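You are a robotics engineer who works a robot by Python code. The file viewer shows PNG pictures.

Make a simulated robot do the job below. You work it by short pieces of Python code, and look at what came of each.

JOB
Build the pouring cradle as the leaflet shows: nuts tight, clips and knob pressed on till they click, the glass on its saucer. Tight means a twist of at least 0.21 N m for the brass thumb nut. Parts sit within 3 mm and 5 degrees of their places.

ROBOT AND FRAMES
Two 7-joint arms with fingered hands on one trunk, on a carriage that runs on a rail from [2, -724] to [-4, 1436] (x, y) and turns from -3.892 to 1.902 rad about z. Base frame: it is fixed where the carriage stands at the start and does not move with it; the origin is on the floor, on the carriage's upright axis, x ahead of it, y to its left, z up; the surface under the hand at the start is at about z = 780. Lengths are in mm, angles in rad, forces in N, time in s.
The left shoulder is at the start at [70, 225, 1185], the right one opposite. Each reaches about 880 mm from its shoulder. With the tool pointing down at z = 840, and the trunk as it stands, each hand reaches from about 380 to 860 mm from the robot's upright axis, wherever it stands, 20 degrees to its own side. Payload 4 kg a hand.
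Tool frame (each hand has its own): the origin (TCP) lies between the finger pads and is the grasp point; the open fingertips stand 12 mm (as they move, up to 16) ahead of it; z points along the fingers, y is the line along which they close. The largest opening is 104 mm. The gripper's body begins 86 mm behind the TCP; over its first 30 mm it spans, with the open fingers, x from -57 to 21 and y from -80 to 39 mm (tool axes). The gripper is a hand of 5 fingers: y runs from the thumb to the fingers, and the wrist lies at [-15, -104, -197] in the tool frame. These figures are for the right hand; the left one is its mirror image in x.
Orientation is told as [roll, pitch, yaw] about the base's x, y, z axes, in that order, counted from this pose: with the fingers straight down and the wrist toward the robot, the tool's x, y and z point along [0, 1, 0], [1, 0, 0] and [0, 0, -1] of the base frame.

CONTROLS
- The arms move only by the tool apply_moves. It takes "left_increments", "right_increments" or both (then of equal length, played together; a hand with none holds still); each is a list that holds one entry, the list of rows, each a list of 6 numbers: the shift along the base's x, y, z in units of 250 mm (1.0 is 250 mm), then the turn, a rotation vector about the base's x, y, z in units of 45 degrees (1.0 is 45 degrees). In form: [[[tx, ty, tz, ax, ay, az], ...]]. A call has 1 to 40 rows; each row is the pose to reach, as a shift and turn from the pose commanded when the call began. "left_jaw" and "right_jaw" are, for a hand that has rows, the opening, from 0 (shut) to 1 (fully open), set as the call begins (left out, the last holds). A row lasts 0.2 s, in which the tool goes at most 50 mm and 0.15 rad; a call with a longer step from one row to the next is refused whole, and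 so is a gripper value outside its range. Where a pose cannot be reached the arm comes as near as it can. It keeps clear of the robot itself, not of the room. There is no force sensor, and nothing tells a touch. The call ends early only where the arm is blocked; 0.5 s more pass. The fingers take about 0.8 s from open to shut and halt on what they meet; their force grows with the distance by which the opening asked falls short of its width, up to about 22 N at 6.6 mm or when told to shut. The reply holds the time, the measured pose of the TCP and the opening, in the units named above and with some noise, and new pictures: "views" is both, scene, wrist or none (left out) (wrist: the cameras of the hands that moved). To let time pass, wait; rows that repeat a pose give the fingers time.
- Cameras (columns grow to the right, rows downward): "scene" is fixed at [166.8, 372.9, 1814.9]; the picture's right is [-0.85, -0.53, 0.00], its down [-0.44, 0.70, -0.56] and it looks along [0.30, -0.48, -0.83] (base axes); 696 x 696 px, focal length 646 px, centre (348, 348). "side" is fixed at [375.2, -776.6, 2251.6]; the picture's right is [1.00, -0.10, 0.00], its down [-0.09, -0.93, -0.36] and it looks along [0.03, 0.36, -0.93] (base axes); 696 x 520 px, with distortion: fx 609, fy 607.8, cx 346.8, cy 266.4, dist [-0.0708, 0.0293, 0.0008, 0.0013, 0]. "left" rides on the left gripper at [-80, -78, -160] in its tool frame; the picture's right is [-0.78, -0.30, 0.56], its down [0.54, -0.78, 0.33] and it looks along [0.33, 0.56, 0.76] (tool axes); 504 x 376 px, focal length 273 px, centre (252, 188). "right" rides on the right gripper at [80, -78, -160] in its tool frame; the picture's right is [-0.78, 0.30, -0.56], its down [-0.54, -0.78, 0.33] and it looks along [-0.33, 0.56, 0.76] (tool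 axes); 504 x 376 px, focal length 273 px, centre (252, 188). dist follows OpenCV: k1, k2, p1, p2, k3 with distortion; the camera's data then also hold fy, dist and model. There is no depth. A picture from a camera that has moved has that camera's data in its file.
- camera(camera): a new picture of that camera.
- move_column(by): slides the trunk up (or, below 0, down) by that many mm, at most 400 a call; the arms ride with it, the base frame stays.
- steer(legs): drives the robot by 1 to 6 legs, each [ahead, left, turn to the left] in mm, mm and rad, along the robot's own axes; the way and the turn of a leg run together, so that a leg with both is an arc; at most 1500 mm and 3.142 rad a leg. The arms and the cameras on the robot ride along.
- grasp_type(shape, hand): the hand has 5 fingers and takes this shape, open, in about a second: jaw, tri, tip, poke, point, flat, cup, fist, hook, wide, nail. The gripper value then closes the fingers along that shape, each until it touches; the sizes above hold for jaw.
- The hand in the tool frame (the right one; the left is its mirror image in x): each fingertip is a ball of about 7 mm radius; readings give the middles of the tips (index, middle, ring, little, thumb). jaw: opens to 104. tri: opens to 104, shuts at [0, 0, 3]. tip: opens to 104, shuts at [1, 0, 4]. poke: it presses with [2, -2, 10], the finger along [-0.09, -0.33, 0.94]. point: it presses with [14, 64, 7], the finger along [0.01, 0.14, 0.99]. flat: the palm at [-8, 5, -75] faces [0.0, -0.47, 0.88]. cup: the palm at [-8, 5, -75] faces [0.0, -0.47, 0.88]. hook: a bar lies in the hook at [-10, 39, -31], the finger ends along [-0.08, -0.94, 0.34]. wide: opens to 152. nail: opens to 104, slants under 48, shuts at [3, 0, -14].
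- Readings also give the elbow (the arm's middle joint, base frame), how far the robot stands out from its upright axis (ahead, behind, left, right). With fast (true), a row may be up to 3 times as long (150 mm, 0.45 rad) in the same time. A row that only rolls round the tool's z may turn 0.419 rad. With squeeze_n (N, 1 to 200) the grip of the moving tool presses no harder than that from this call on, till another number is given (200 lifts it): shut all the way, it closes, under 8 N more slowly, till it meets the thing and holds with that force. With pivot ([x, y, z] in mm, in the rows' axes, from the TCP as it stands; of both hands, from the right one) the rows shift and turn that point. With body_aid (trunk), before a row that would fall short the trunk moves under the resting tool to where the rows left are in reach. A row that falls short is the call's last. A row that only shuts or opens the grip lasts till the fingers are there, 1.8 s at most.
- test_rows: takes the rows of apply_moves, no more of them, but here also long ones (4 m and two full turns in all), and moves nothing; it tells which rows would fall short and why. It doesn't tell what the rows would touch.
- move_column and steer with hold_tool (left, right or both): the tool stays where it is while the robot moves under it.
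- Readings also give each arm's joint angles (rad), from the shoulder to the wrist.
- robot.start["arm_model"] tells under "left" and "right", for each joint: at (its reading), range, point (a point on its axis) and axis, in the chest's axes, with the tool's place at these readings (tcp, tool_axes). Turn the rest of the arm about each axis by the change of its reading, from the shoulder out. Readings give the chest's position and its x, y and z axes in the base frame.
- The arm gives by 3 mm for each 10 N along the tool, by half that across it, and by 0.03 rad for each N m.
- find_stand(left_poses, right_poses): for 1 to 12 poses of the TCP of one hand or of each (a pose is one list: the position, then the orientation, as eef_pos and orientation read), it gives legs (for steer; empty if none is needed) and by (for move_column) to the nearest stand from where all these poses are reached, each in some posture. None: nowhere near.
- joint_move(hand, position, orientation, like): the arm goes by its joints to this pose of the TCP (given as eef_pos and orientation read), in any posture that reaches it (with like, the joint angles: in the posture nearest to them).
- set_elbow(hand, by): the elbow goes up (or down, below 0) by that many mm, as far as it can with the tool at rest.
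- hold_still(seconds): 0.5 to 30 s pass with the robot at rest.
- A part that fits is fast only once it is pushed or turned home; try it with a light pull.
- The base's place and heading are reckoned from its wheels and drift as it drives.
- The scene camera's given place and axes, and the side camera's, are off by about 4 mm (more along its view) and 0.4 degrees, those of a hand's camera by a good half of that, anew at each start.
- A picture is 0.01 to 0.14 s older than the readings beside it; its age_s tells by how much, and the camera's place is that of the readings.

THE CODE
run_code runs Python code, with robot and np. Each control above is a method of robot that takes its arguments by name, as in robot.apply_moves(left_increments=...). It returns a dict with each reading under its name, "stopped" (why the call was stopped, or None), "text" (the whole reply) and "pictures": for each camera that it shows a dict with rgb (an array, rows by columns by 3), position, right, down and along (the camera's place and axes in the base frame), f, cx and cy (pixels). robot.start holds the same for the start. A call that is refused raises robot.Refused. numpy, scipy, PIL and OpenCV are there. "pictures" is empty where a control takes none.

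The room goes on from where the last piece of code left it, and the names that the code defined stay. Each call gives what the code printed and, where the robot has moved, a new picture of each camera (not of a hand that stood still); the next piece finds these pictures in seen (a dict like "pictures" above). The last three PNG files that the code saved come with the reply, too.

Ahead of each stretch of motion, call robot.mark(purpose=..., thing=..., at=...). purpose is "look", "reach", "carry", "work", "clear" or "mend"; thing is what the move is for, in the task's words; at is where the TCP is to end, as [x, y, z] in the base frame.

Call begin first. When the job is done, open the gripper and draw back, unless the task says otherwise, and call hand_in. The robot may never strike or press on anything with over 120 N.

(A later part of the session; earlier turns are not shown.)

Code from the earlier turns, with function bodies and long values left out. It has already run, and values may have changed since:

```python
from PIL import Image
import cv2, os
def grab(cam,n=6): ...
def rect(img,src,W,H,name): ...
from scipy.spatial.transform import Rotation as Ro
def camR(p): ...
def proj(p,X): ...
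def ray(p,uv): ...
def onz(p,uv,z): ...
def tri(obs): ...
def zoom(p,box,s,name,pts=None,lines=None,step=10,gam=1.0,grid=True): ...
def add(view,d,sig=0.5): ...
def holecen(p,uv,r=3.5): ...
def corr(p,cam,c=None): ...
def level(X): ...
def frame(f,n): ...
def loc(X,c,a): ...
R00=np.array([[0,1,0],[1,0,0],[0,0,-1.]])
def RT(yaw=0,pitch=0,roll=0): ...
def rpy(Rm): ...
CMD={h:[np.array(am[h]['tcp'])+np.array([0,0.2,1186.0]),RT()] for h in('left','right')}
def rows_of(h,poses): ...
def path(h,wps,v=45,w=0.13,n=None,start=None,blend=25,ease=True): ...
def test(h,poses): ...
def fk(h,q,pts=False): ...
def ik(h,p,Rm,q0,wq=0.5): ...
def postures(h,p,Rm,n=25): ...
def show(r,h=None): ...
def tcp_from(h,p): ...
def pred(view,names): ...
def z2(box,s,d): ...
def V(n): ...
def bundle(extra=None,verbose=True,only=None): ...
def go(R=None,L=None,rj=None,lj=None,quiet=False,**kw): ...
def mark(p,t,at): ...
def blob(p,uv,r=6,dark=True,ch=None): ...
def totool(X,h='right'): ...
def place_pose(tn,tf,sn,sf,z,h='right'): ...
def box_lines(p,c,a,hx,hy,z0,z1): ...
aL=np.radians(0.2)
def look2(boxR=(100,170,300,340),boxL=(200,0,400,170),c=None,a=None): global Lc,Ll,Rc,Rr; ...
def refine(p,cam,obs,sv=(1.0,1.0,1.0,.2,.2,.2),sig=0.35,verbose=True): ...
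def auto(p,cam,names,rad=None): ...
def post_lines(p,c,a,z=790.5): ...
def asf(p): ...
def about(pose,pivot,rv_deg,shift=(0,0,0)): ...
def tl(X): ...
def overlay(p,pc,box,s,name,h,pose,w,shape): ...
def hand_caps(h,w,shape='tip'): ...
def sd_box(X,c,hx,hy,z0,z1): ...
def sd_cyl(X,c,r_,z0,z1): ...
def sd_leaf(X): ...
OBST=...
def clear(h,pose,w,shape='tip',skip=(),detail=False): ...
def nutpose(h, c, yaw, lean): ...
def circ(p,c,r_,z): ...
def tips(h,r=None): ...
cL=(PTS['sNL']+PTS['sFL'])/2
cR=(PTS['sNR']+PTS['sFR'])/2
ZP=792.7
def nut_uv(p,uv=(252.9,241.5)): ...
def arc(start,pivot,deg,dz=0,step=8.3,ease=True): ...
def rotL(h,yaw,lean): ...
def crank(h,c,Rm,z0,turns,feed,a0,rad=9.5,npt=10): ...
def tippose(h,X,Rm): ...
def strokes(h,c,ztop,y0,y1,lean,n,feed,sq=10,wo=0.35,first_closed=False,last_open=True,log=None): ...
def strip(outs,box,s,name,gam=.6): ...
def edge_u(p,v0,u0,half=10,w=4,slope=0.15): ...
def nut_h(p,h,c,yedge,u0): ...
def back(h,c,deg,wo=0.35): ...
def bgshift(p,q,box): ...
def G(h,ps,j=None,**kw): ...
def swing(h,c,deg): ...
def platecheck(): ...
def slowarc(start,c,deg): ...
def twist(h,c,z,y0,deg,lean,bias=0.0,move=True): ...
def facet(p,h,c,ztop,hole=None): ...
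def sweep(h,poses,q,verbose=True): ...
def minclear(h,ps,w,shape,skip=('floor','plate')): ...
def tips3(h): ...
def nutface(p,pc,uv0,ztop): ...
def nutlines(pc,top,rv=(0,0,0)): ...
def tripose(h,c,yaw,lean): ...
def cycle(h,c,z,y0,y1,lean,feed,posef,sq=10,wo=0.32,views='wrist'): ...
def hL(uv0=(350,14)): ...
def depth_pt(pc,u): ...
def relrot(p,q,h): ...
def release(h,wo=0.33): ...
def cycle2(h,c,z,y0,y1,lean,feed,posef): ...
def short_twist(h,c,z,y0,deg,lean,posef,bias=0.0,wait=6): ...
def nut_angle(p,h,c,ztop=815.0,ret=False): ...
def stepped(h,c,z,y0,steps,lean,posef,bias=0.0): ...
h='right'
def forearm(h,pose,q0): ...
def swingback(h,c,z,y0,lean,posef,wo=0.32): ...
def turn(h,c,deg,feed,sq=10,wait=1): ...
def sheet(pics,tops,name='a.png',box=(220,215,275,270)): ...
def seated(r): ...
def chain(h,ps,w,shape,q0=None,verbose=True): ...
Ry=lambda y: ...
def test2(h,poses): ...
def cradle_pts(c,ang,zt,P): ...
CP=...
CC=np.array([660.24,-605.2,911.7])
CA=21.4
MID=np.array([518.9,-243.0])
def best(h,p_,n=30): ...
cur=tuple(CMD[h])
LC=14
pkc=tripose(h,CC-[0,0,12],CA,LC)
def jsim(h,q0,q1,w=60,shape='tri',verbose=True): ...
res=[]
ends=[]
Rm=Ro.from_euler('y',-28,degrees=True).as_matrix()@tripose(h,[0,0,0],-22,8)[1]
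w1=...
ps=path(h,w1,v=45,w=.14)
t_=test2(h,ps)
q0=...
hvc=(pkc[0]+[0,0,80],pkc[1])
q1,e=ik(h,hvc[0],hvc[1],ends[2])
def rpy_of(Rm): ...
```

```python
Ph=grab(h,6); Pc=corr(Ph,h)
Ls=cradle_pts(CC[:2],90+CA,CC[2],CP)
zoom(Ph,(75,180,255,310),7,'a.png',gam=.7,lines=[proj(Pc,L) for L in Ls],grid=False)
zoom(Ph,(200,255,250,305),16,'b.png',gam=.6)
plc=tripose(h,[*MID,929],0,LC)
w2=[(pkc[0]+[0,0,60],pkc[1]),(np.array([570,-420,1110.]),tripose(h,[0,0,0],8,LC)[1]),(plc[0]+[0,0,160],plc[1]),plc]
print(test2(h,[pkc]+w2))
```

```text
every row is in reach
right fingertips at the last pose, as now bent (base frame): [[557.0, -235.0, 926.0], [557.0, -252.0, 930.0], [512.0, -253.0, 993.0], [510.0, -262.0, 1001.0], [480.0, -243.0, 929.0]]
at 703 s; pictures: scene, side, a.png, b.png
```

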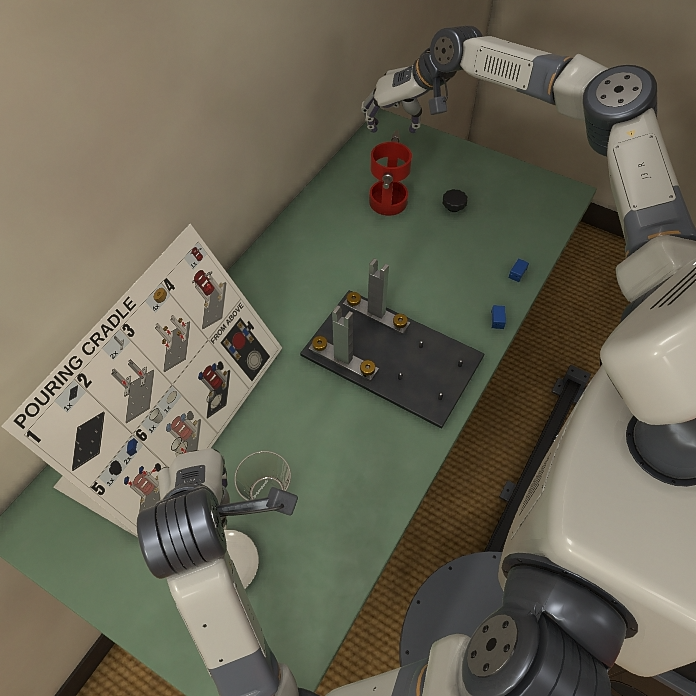

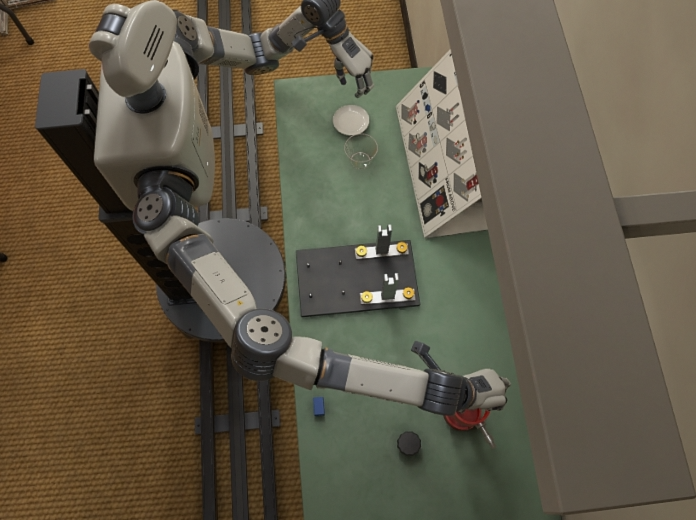

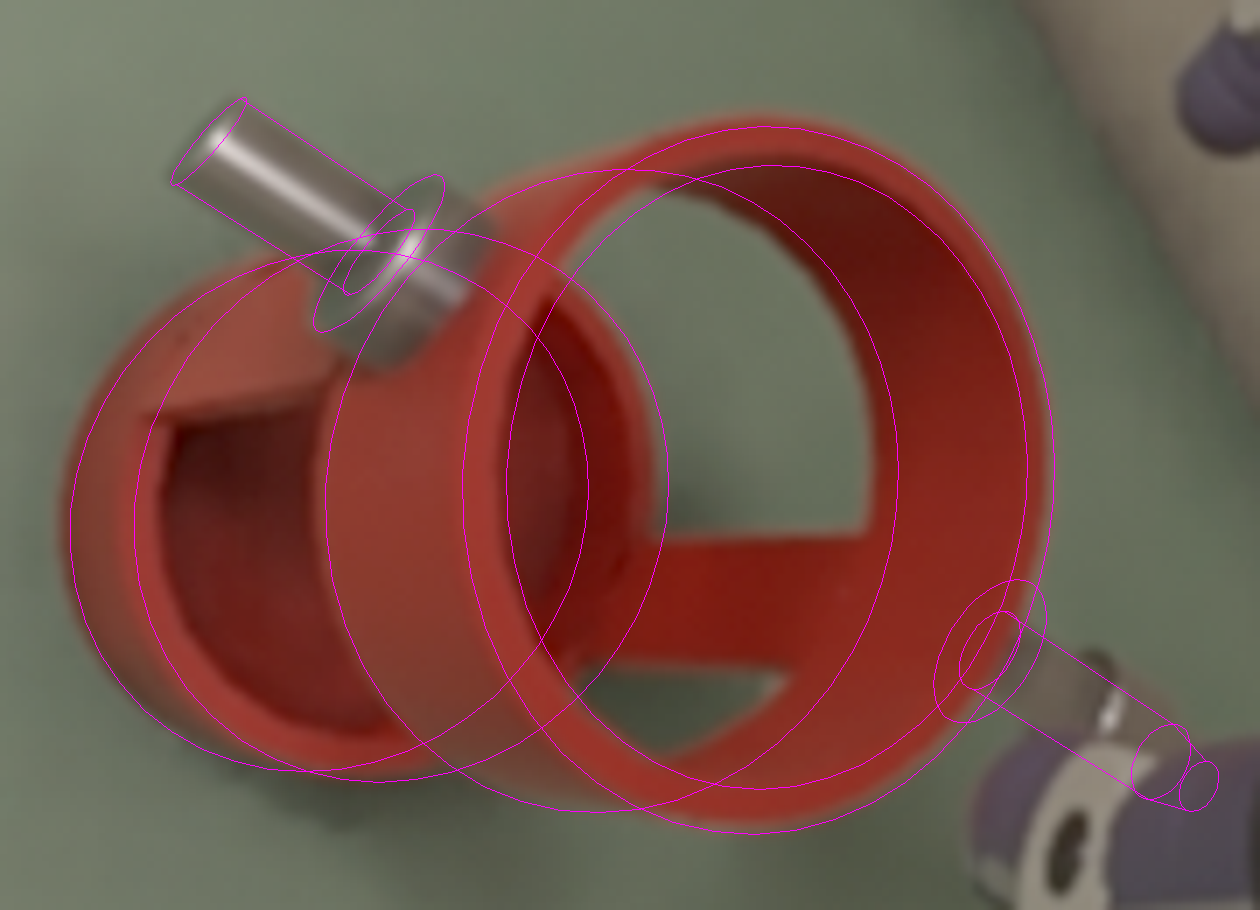

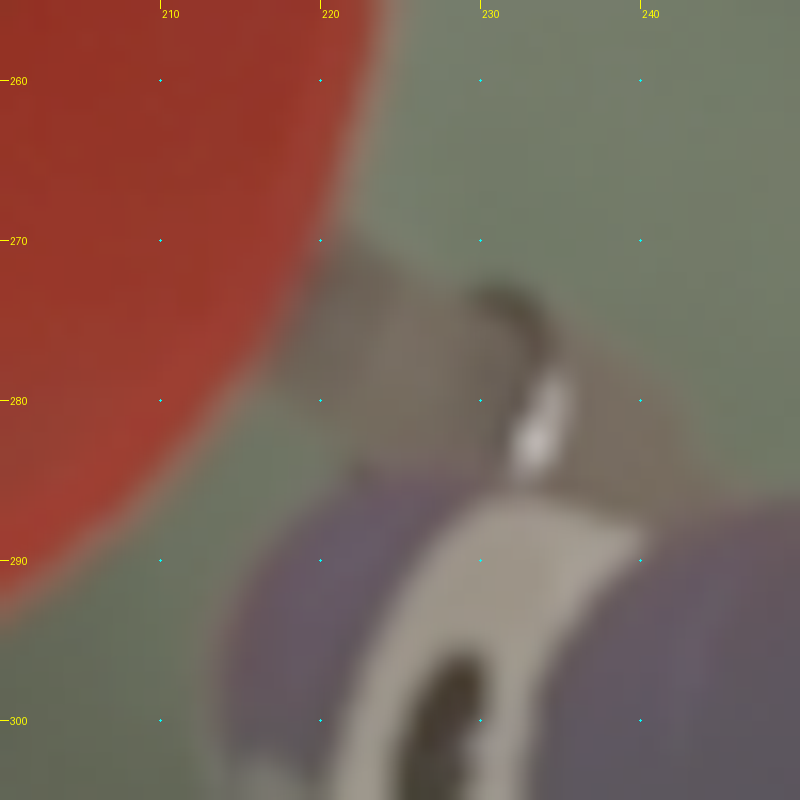

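```python
CC=CC+[0.5,0.5,0]
pkc=tripose(h,CC-[0,0,13],CA,LC)
r=G(h,path(h,[(pkc[0]+[0,0,30],pkc[1]),pkc],v=18),1.0)
print(r['right_fingertips'])
Pa=grab(h,3)
if not r['stopped']:
    r=G(h,[pkc]*5,0.0,squeeze_n=200); print(r['right_fingertips'])
Pb=grab(h,5); Ls=cradle_pts(CC[:2],90+CA,CC[2],CP)
W=Image.new('RGB',(1400,700))
for i,p in enumerate((Pa,Pb)): W.paste(zoom(p,(115,150,315,350),3.5,None,gam=.7,lines=[proj(corr(p,h),L) for L in Ls],grid=False),(700*i,0))
W.save('a.png')
```

```text
t 705.3 stopped None chest [-0.3, -0.1, 1177.9]
right [ 660.4 -604.9  901.7] d [-0.05 -0.94 -0.2 ] drot [-0.2   0.1   0.03] w 103.9 q [1.648, 1.03, -2.089, 0.815, 2.271, -0.651, -0.946]
[[8.4, 59.2, 2.8], [-8.9, 59.2, 4.2], [-25.1, -7.1, -56.0], [-35.7, -9.3, -62.3], [-0.4, -60.3, 2.2]]
t 707.5 stopped None chest [-0.3, -0.2, 1177.9]
right [ 660.3 -605.   901.5] d [-0.15 -1.04 -0.4 ] drot [-0.2   0.1   0.03] w 76.9 q [1.648, 1.03, -2.089, 0.815, 2.271, -0.653, -0.948]
[[9.3, 46.1, 4.3], [-8.7, 45.3, 3.8], [-25.2, -6.5, -62.1], [-35.4, -8.3, -67.7], [-0.4, -46.2, 3.1]]
at 707 s; pictures: scene, right, side, a.png
```

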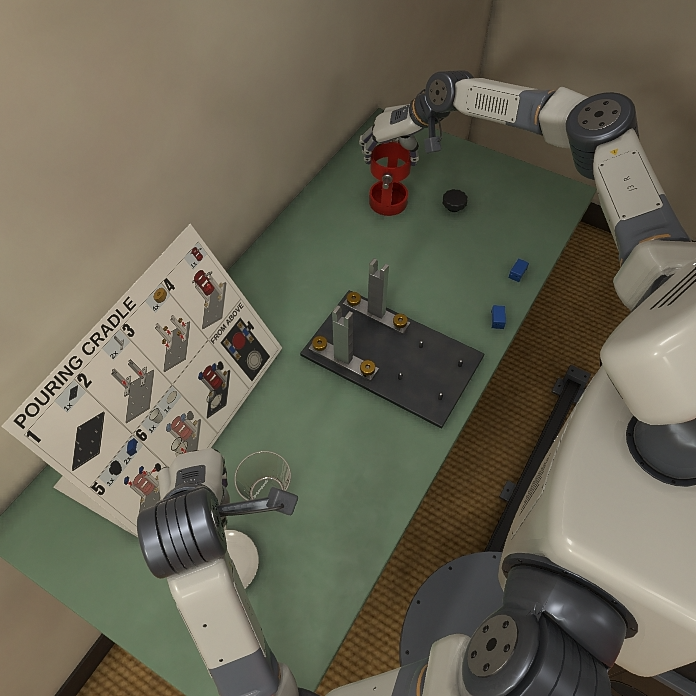

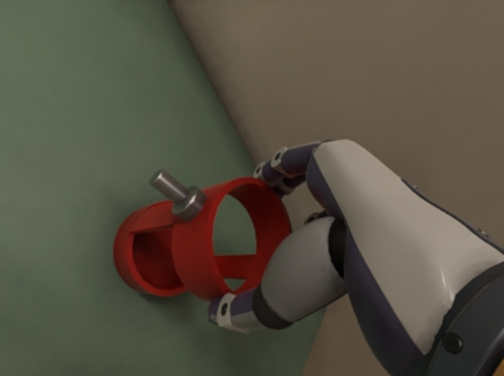

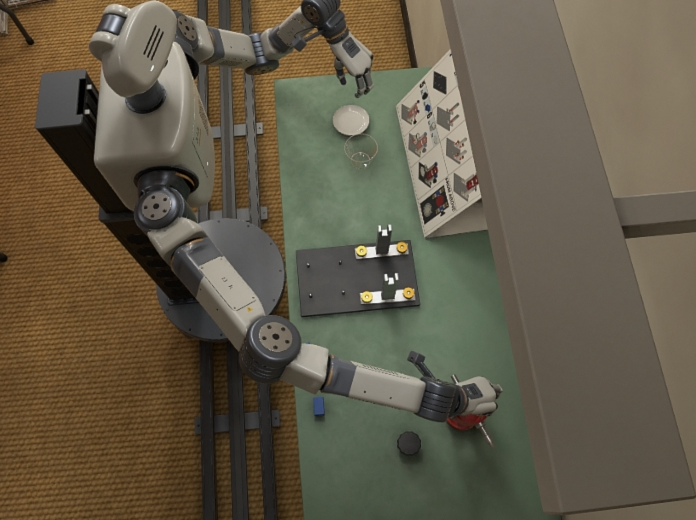

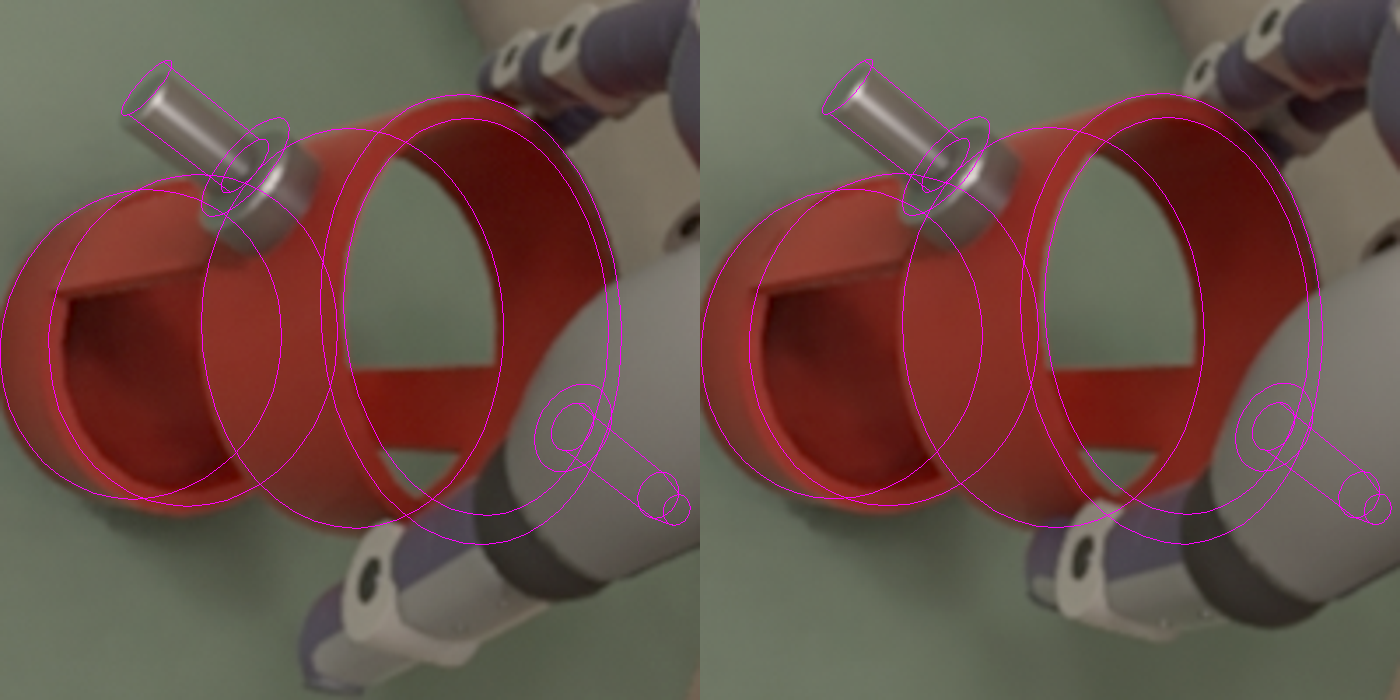

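```python
mark('carry','red cradle',plc[0])
r=G(h,[(pkc[0]+[0,0,k],pkc[1]) for k in(2,6,13,24,38,50,56)]); print(r['right_fingertips'])
Pd=grab(h,5)
W=Image.new('RGB',(1400,700))
Lb=[proj(corr(Pb,h),L) for L in Ls]
for i,p in enumerate((Pb,Pd)): W.paste(zoom(p,(105,150,305,350),3.5,None,gam=.7,lines=Lb,grid=False),(700*i,0))
W.save('a.png')
```

```text
t 709.4 stopped None chest [-0.2, -0.4, 1177.9]
right [ 659.8 -604.9  957. ] d [-0.65 -0.94 -0.9 ] drot [-0.25  0.21  0.03] w 75.4 q [1.78, 1.058, -2.094, 0.86, 2.161, -0.747, -0.859]
[[9.3, 46.1, 4.3], [-8.7, 45.3, 3.8], [-25.2, -4.3, -66.0], [-37.2, -5.2, -71.1], [-0.4, -46.2, 3.1]]
at 709 s; pictures: scene, right, side, a.png
```

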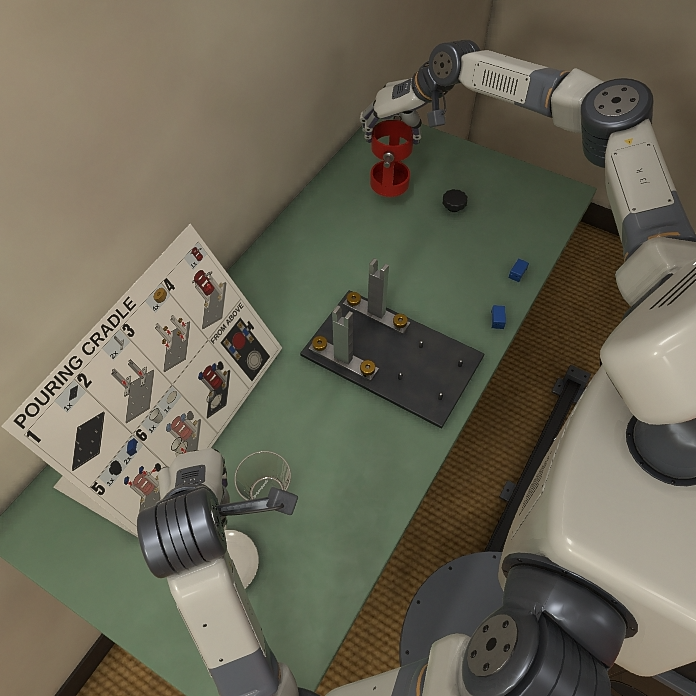

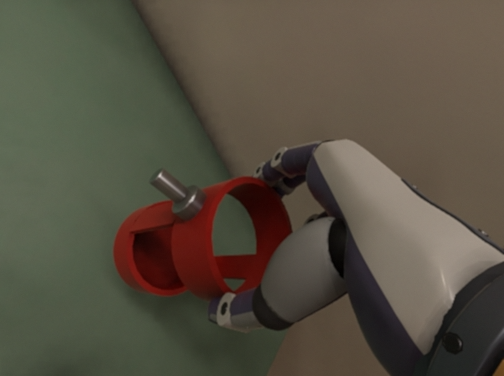

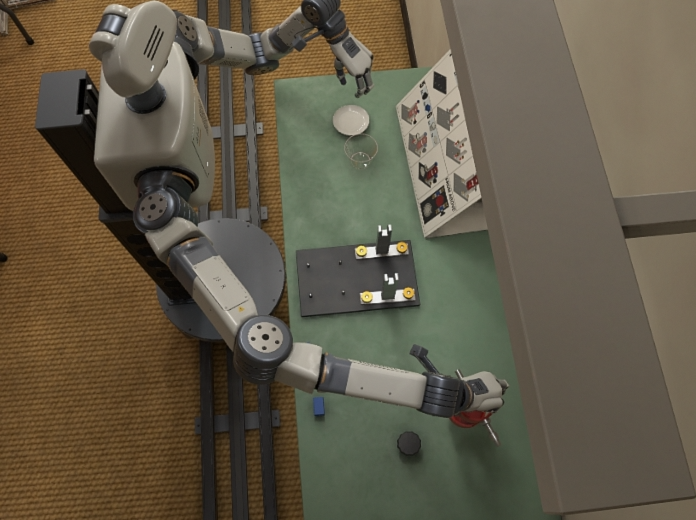

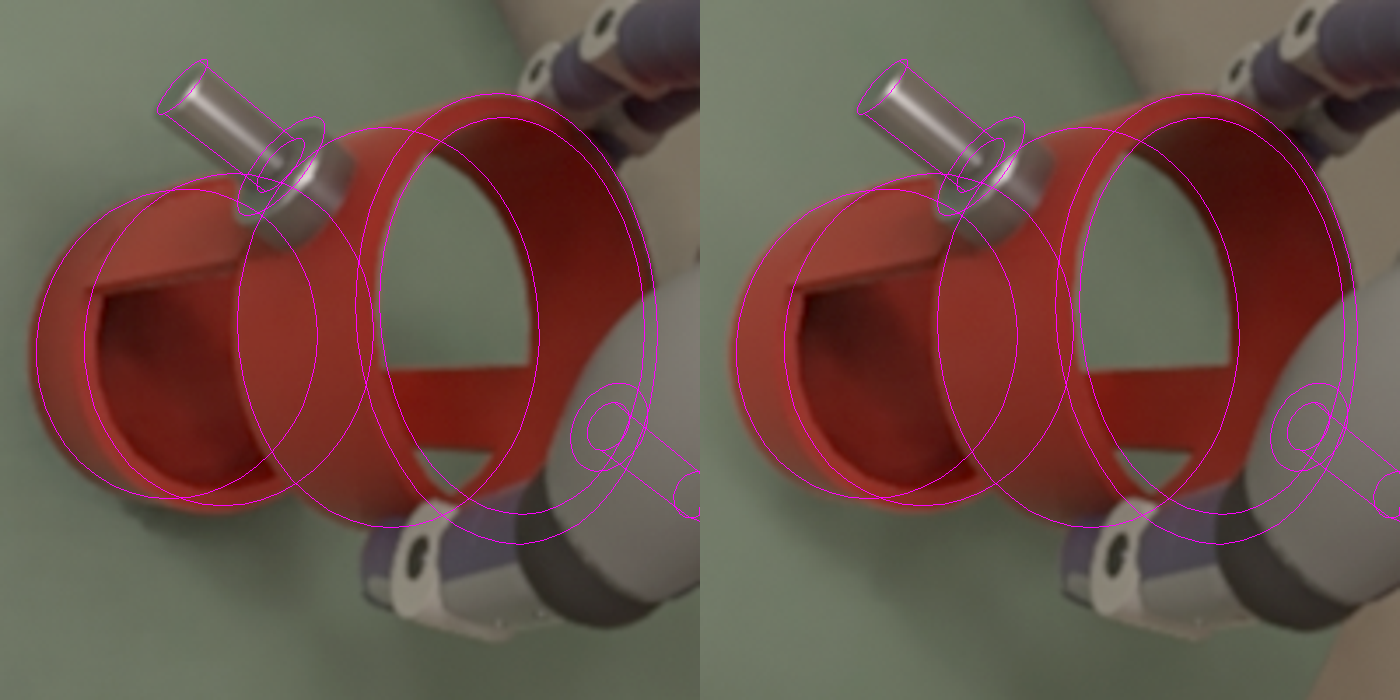

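```python
plc=tripose(h,[*MID,928],0,LC)
w2=[(np.array([620,-520,1075.]),tripose(h,[0,0,0],15,LC)[1]),(np.array([545,-350,1100.]),tripose(h,[0,0,0],3,LC)[1]),(plc[0]+[0,0,165],plc[1]),(plc[0]+[0,0,38],plc[1])]
ps=path(h,w2,v=34,blend=25)
# clearance of the carried cradle to the posts
Tm=np.vstack(cradle_pts(CC[:2],90+CA,CC[2],CP)); Tm=(Tm-pkc[0])@pkc[1]
print([round(min(OBST[k](p_+Tm@Rm.T).min() for k in('postL','postR')),1) for p_,Rm in ps])
t_=test2(h,ps); print(t_[:80])
r=G(h,ps); print(r['right_fingertips'])
Pe=grab(h,6); Se=grab('scene',8); De=grab('side',8)
Ls=cradle_pts(MID,90,941+38,CP)
Lp=post_lines(corr(Pe,h),cL,aL,ZP)
zoom(Pe,(60,100,330,370),3.6,'a.png',gam=.7,lines=[proj(corr(Pe,h),L) for L in Ls]+Lp,grid=False)
W=Image.new('RGB',(1400,800))
W.paste(zoom(Se,(310,240,410,354),7,None,gam=.8,lines=[proj(corr(Se,'scene'),L) for L in Ls],grid=False),(0,0))
W.paste(zoom(De,(345,200,445,314),7,None,gam=.8,lines=[proj(corr(De,'side'),L) for L in Ls],grid=False),(700,0)); W.save('b.png')
```

```text
[np.float64(237.1), np.float64(222.9), np.float64(207.4), np.float64(196.6), np.float64(189.6), np.float64(162.3), np.float64(129.8), np.float64(97.7), np.float64(67.3), np.float64(42.6), np.float64(35.5), np.float64(35.6), np.float64(34.5), np.float64(29.6), np.float64(12.8), np.float64(10.8), np.float64(10.8), np.float64(10.8), np.float64(6.9)]
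every row is in reach
right fingertips at the last pose, as now bent (base frame
t 713.6 stopped None chest [-0.9, 0.5, 1182.4]
right [ 519.7 -241.8  968.7] d [ 0.8  0.4 -0.5] drot [-0.04  0.11 -0.23] w 76.5 q [2.011, 0.894, -2.155, 2.162, 0.951, -1.255, 1.333]
[[9.3, 46.1, 4.3], [-9.8, 44.6, 4.6], [-25.2, -4.3, -66.0], [-37.2, -5.2, -71.1], [-0.4, -46.2, 3.1]]
at 714 s; pictures: scene, right, side, a.png, b.png
```

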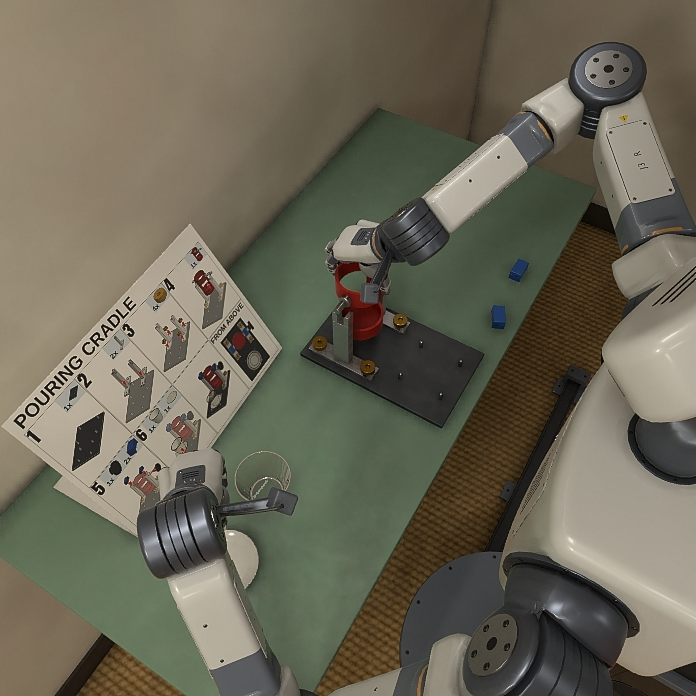

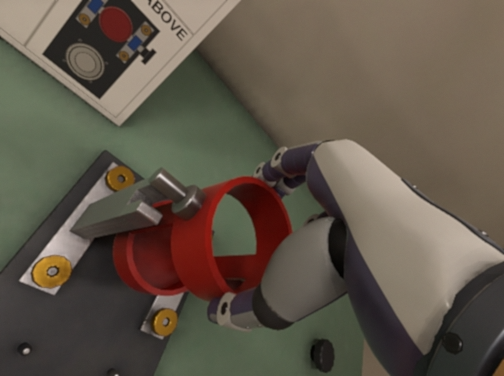

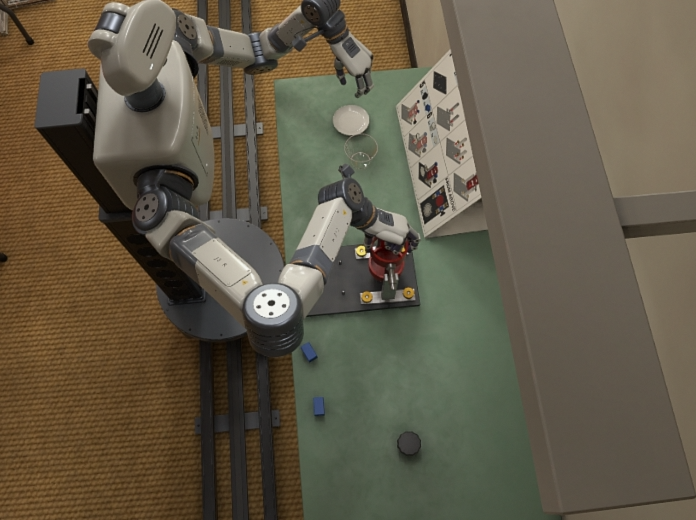

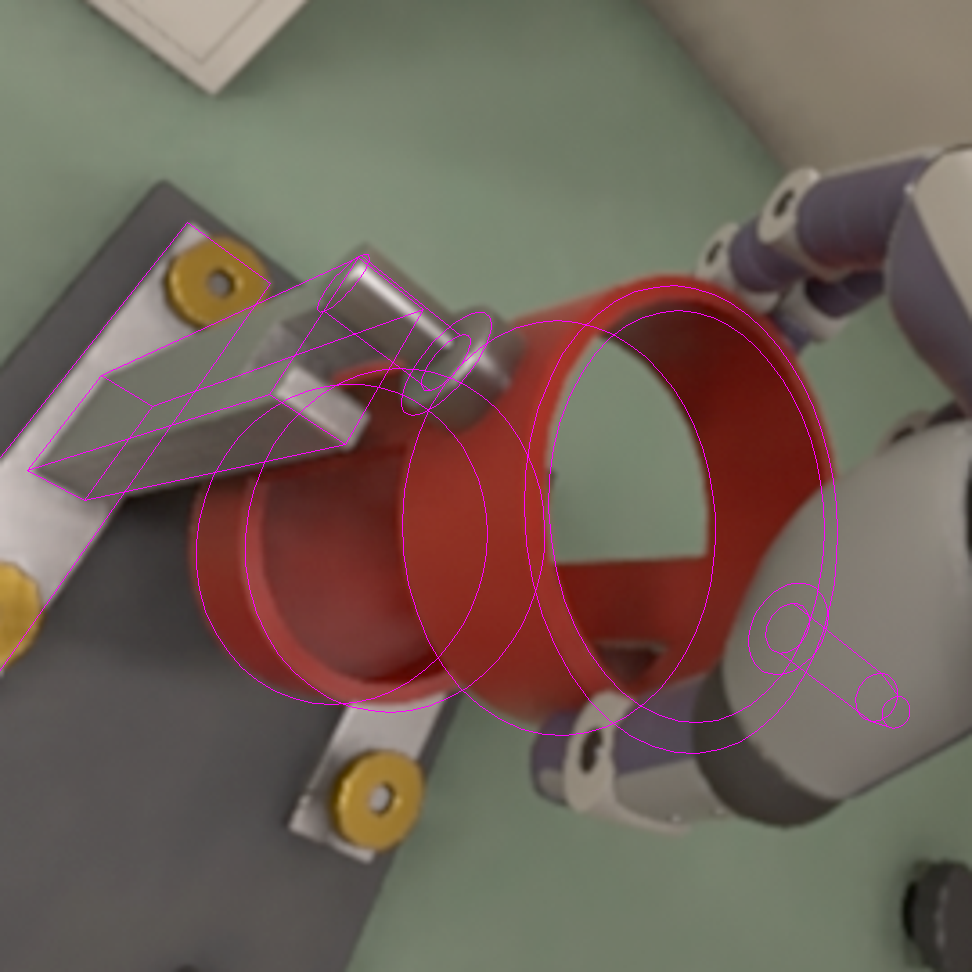

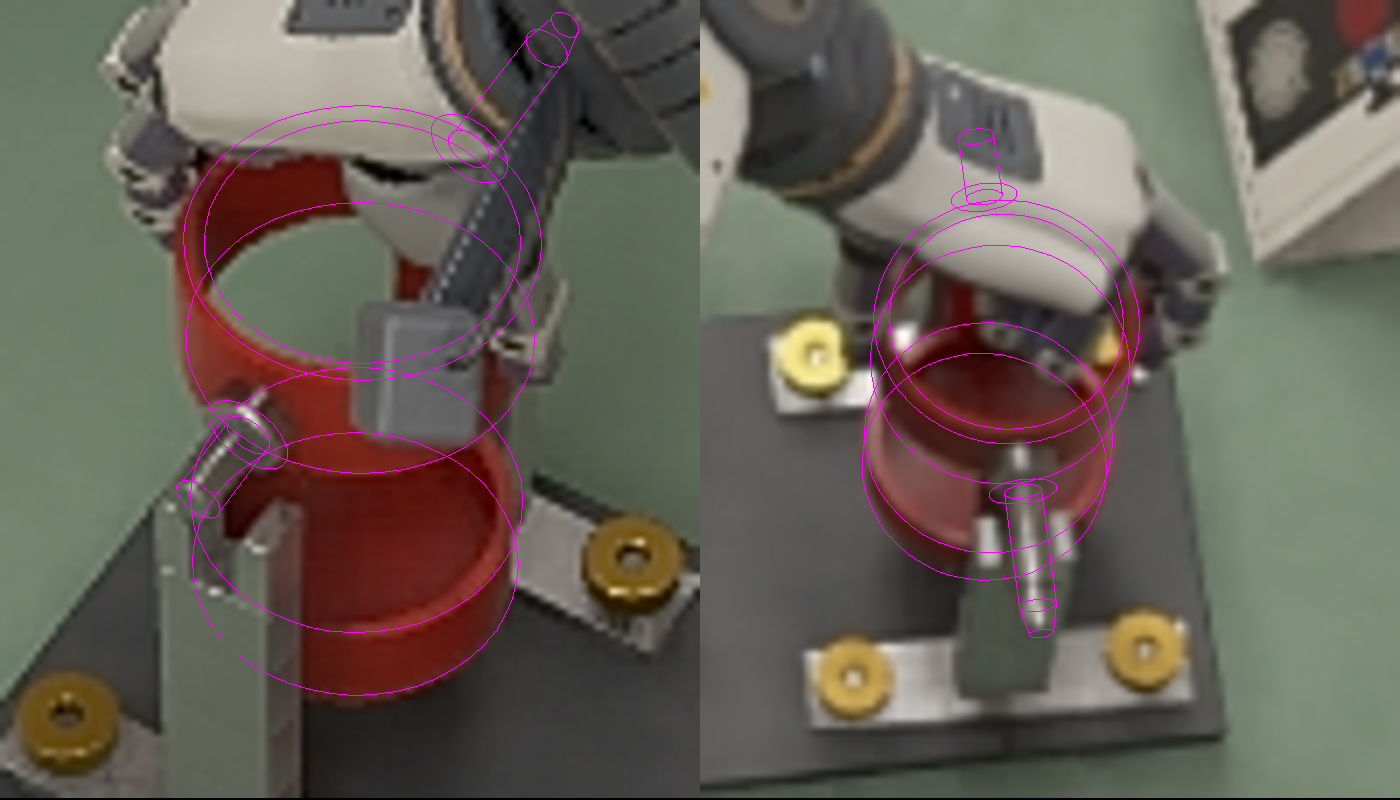

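```python
Pec=corr(Pe,h); Sec=corr(Se,'scene'); Dec=corr(De,'side')
def fork_lines(c):
    L=[]
    for sx in(1,-1):
        L.append(np.array([[c[0]+sx*x,c[1]+y,943] for x,y in((9,-8),(15.5,-8),(15.5,8),(9,8),(9,-8))]))
    for sy in(1,-1): L.append(np.array([[c[0]+x,c[1]+sy*8,z] for x,z in((-9,943),(-6.5,935),(-6.5,917),(6.5,917),(6.5,935),(9,943))]))
    return L
FL_=fork_lines(cL)+fork_lines(cR)
W=Image.new('RGB',(1500,800))
W.paste(zoom(Pe,(128,158,212,238),9,None,gam=.7,lines=[proj(Pec,L) for L in Ls+FL_],grid=False),(0,0))
W.paste(zoom(Pe,(128,158,212,238),9,None,gam=.7),(750,0)); W.save('a.png')
W=Image.new('RGB',(1500,800))
W.paste(zoom(Se,(326,290,362,328),20,None,gam=.8,lines=[proj(Sec,L) for L in Ls+FL_],grid=False),(0,0))
W.paste(zoom(De,(374,258,410,296),20,None,gam=.8,lines=[proj(Dec,L) for L in Ls+FL_],grid=False),(750,0)); W.save('b.png')
```

```text
at 714 s; pictures: a.png, b.png
```

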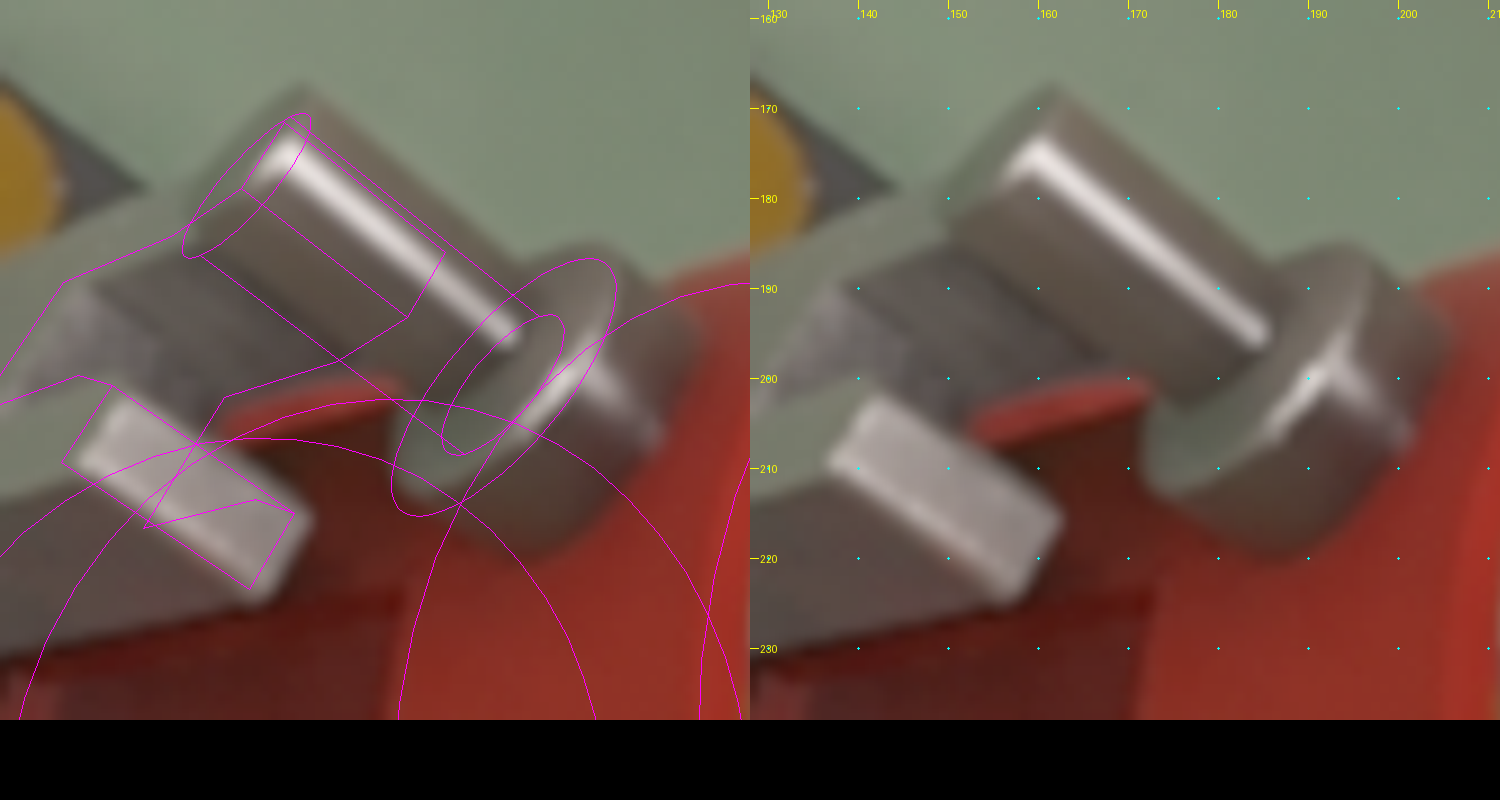

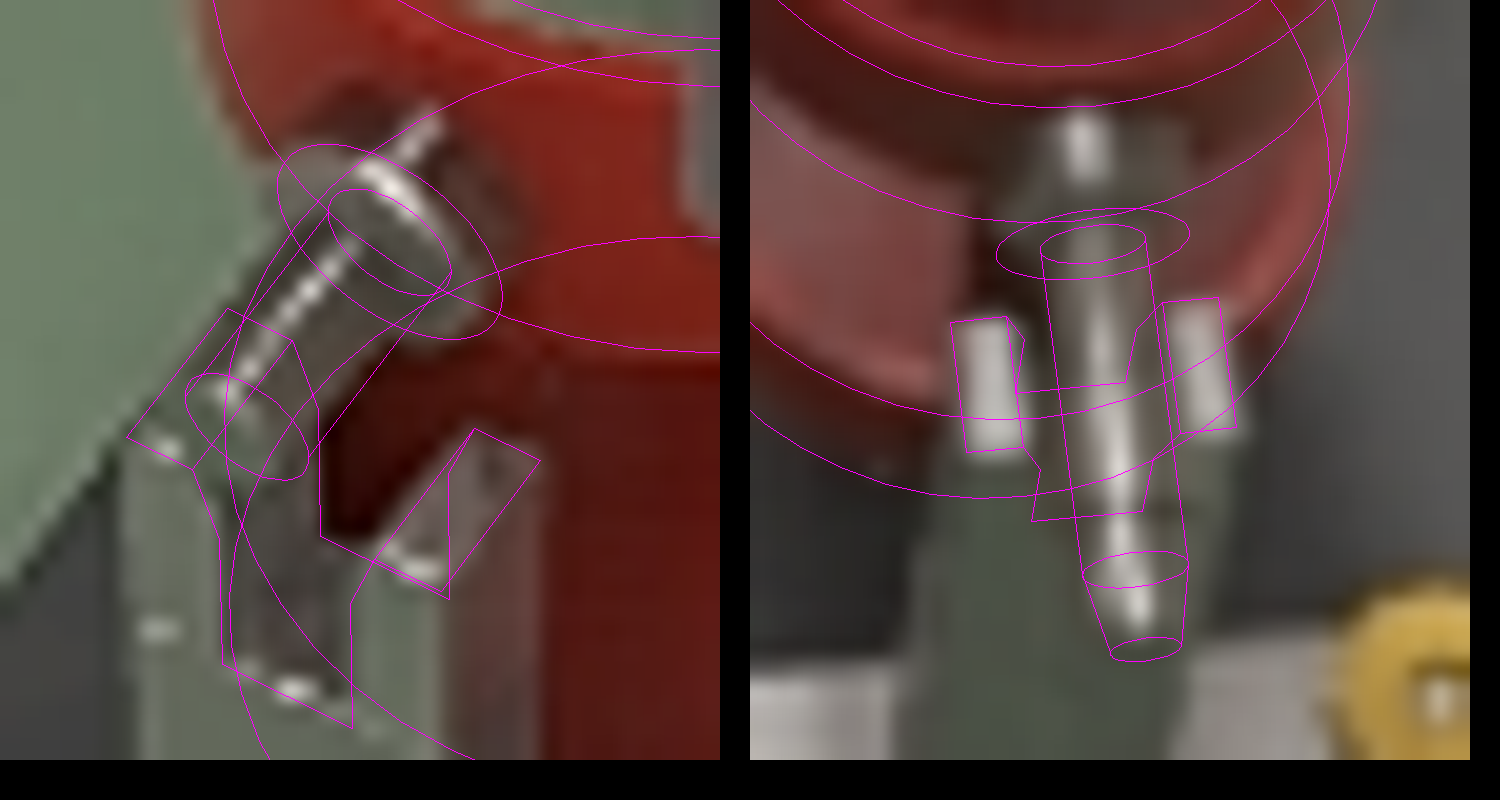

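```python
cur=tuple(CMD[h]); off=np.array([-0.8,-1.6,0])
ps=[about(cur,[*MID,0],[0,0,0.4*k],off*k+[0,0,-z]) for k,z in((.7,2),(1,6),(1,11),(1,15),(1,17))]
r=G(h,ps); print(r['right_fingertips'])
Pe=grab(h,6); De=grab('side',8); Pec=corr(Pe,h); Dec=corr(De,'side')
Ls=cradle_pts(MID,90,941+21,CP)
W=Image.new('RGB',(1500,800))
W.paste(zoom(Pe,(128,158,212,238),9,None,gam=.7,lines=[proj(Pec,L) for L in Ls+FL_],grid=False),(0,0))
W.paste(zoom(De,(374,258,410,296),20,None,gam=.8,lines=[proj(Dec,L) for L in Ls+FL_],grid=False),(760,0)); W.save('b.png')
```

```text
t 714.9 stopped None chest [-0.6, 0.1, 1182.4]
right [ 520.4 -244.7  951.6] d [ 2.31 -0.9  -0.6 ] drot [-0.04  0.11  0.  ] w 76.1 q [1.972, 0.899, -2.168, 2.162, 0.902, -1.239, 1.349]
[[9.3, 46.1, 4.3], [-9.8, 44.9, 3.7], [-25.2, -4.3, -66.0], [-37.2, -5.2, -71.1], [-0.4, -46.2, 3.1]]
at 715 s; pictures: scene, right, side, b.png
```

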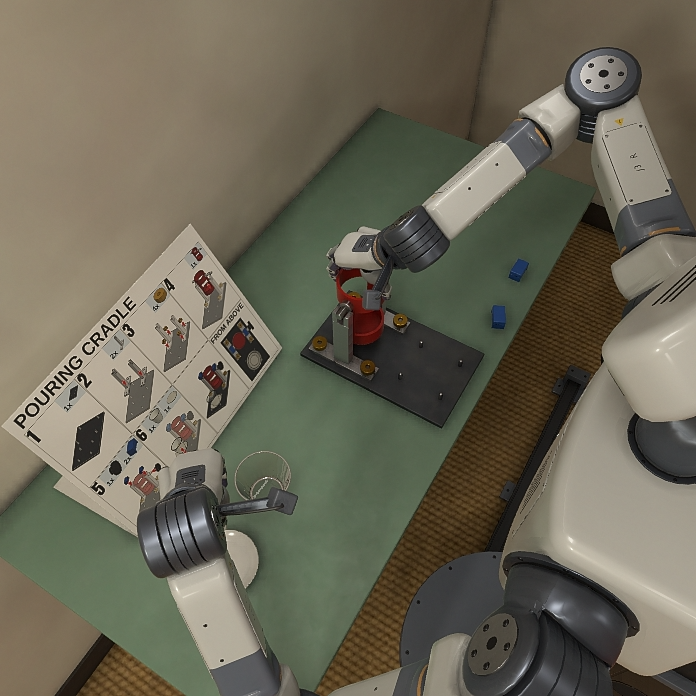

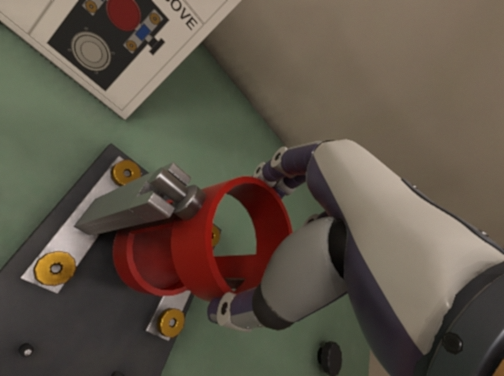

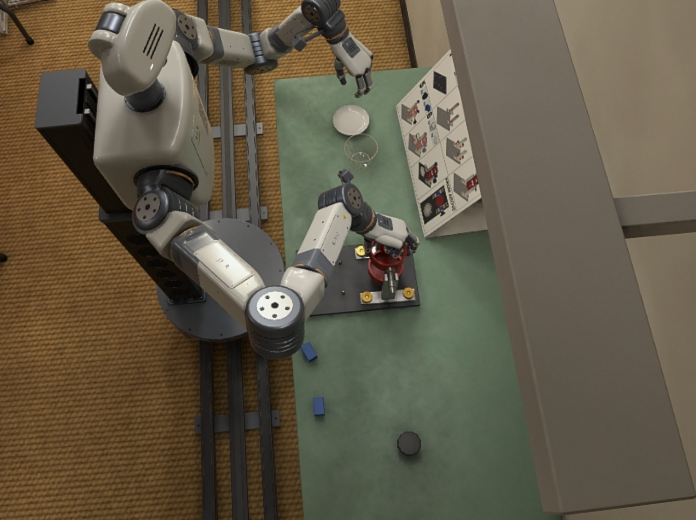

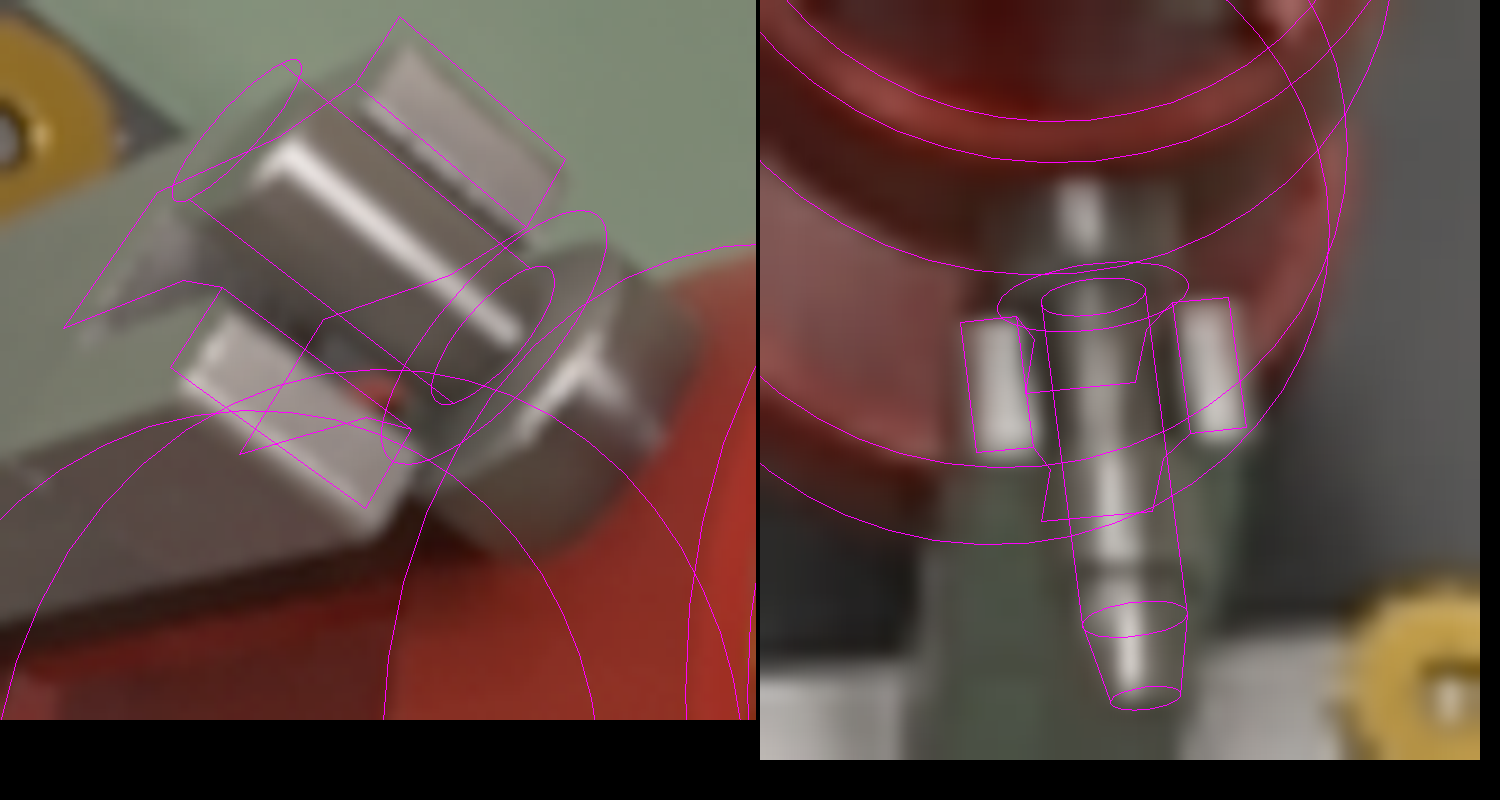

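```python
cur=tuple(CMD[h])
r=G(h,[(cur[0]+[0,0,-z],cur[1]) for z in(3,8,13,17,20,21.5)]); print(r['right_fingertips'])
Pf=grab(h,6); Df=grab('side',8); Pfc=corr(Pf,h); Dfc=corr(Df,'side')
Ls=cradle_pts(MID,90,941,CP)
W=Image.new('RGB',(1500,800))
W.paste(zoom(Pf,(138,148,222,228),9,None,gam=.7,lines=[proj(Pfc,L) for L in Ls+FL_],grid=False),(0,0))
W.paste(zoom(Df,(374,258,410,296),20,None,gam=.8,lines=[proj(Dfc,L) for L in Ls+FL_],grid=False),(760,0)); W.save('b.png')
a_,b_=[cv2.cvtColor(p['rgb'][200:300,180:280],cv2.COLOR_RGB2LAB)[...,1].astype(np.float32) for p in(Pe,Pf)]; print(cv2.phaseCorrelate(a_,b_))
```

```text
t 716.4 stopped None chest [-0.7, 0.0, 1182.5]
right [ 519.5 -243.9  931.5] d [ 1.41 -0.1   0.8 ] drot [ 0.02 -0.06  0.12] w 74.7 q [1.92, 0.89, -2.178, 2.154, 0.841, -1.225, 1.382]
[[9.3, 46.1, 4.3], [-9.8, 44.9, 3.7], [-25.2, -4.3, -66.0], [-37.2, -5.2, -71.1], [-1.2, -45.9, 2.7]]
((0.7847949309716782, 0.2127674351813198), 0.8014137943267823)
at 716 s; pictures: scene, right, side, b.png
```

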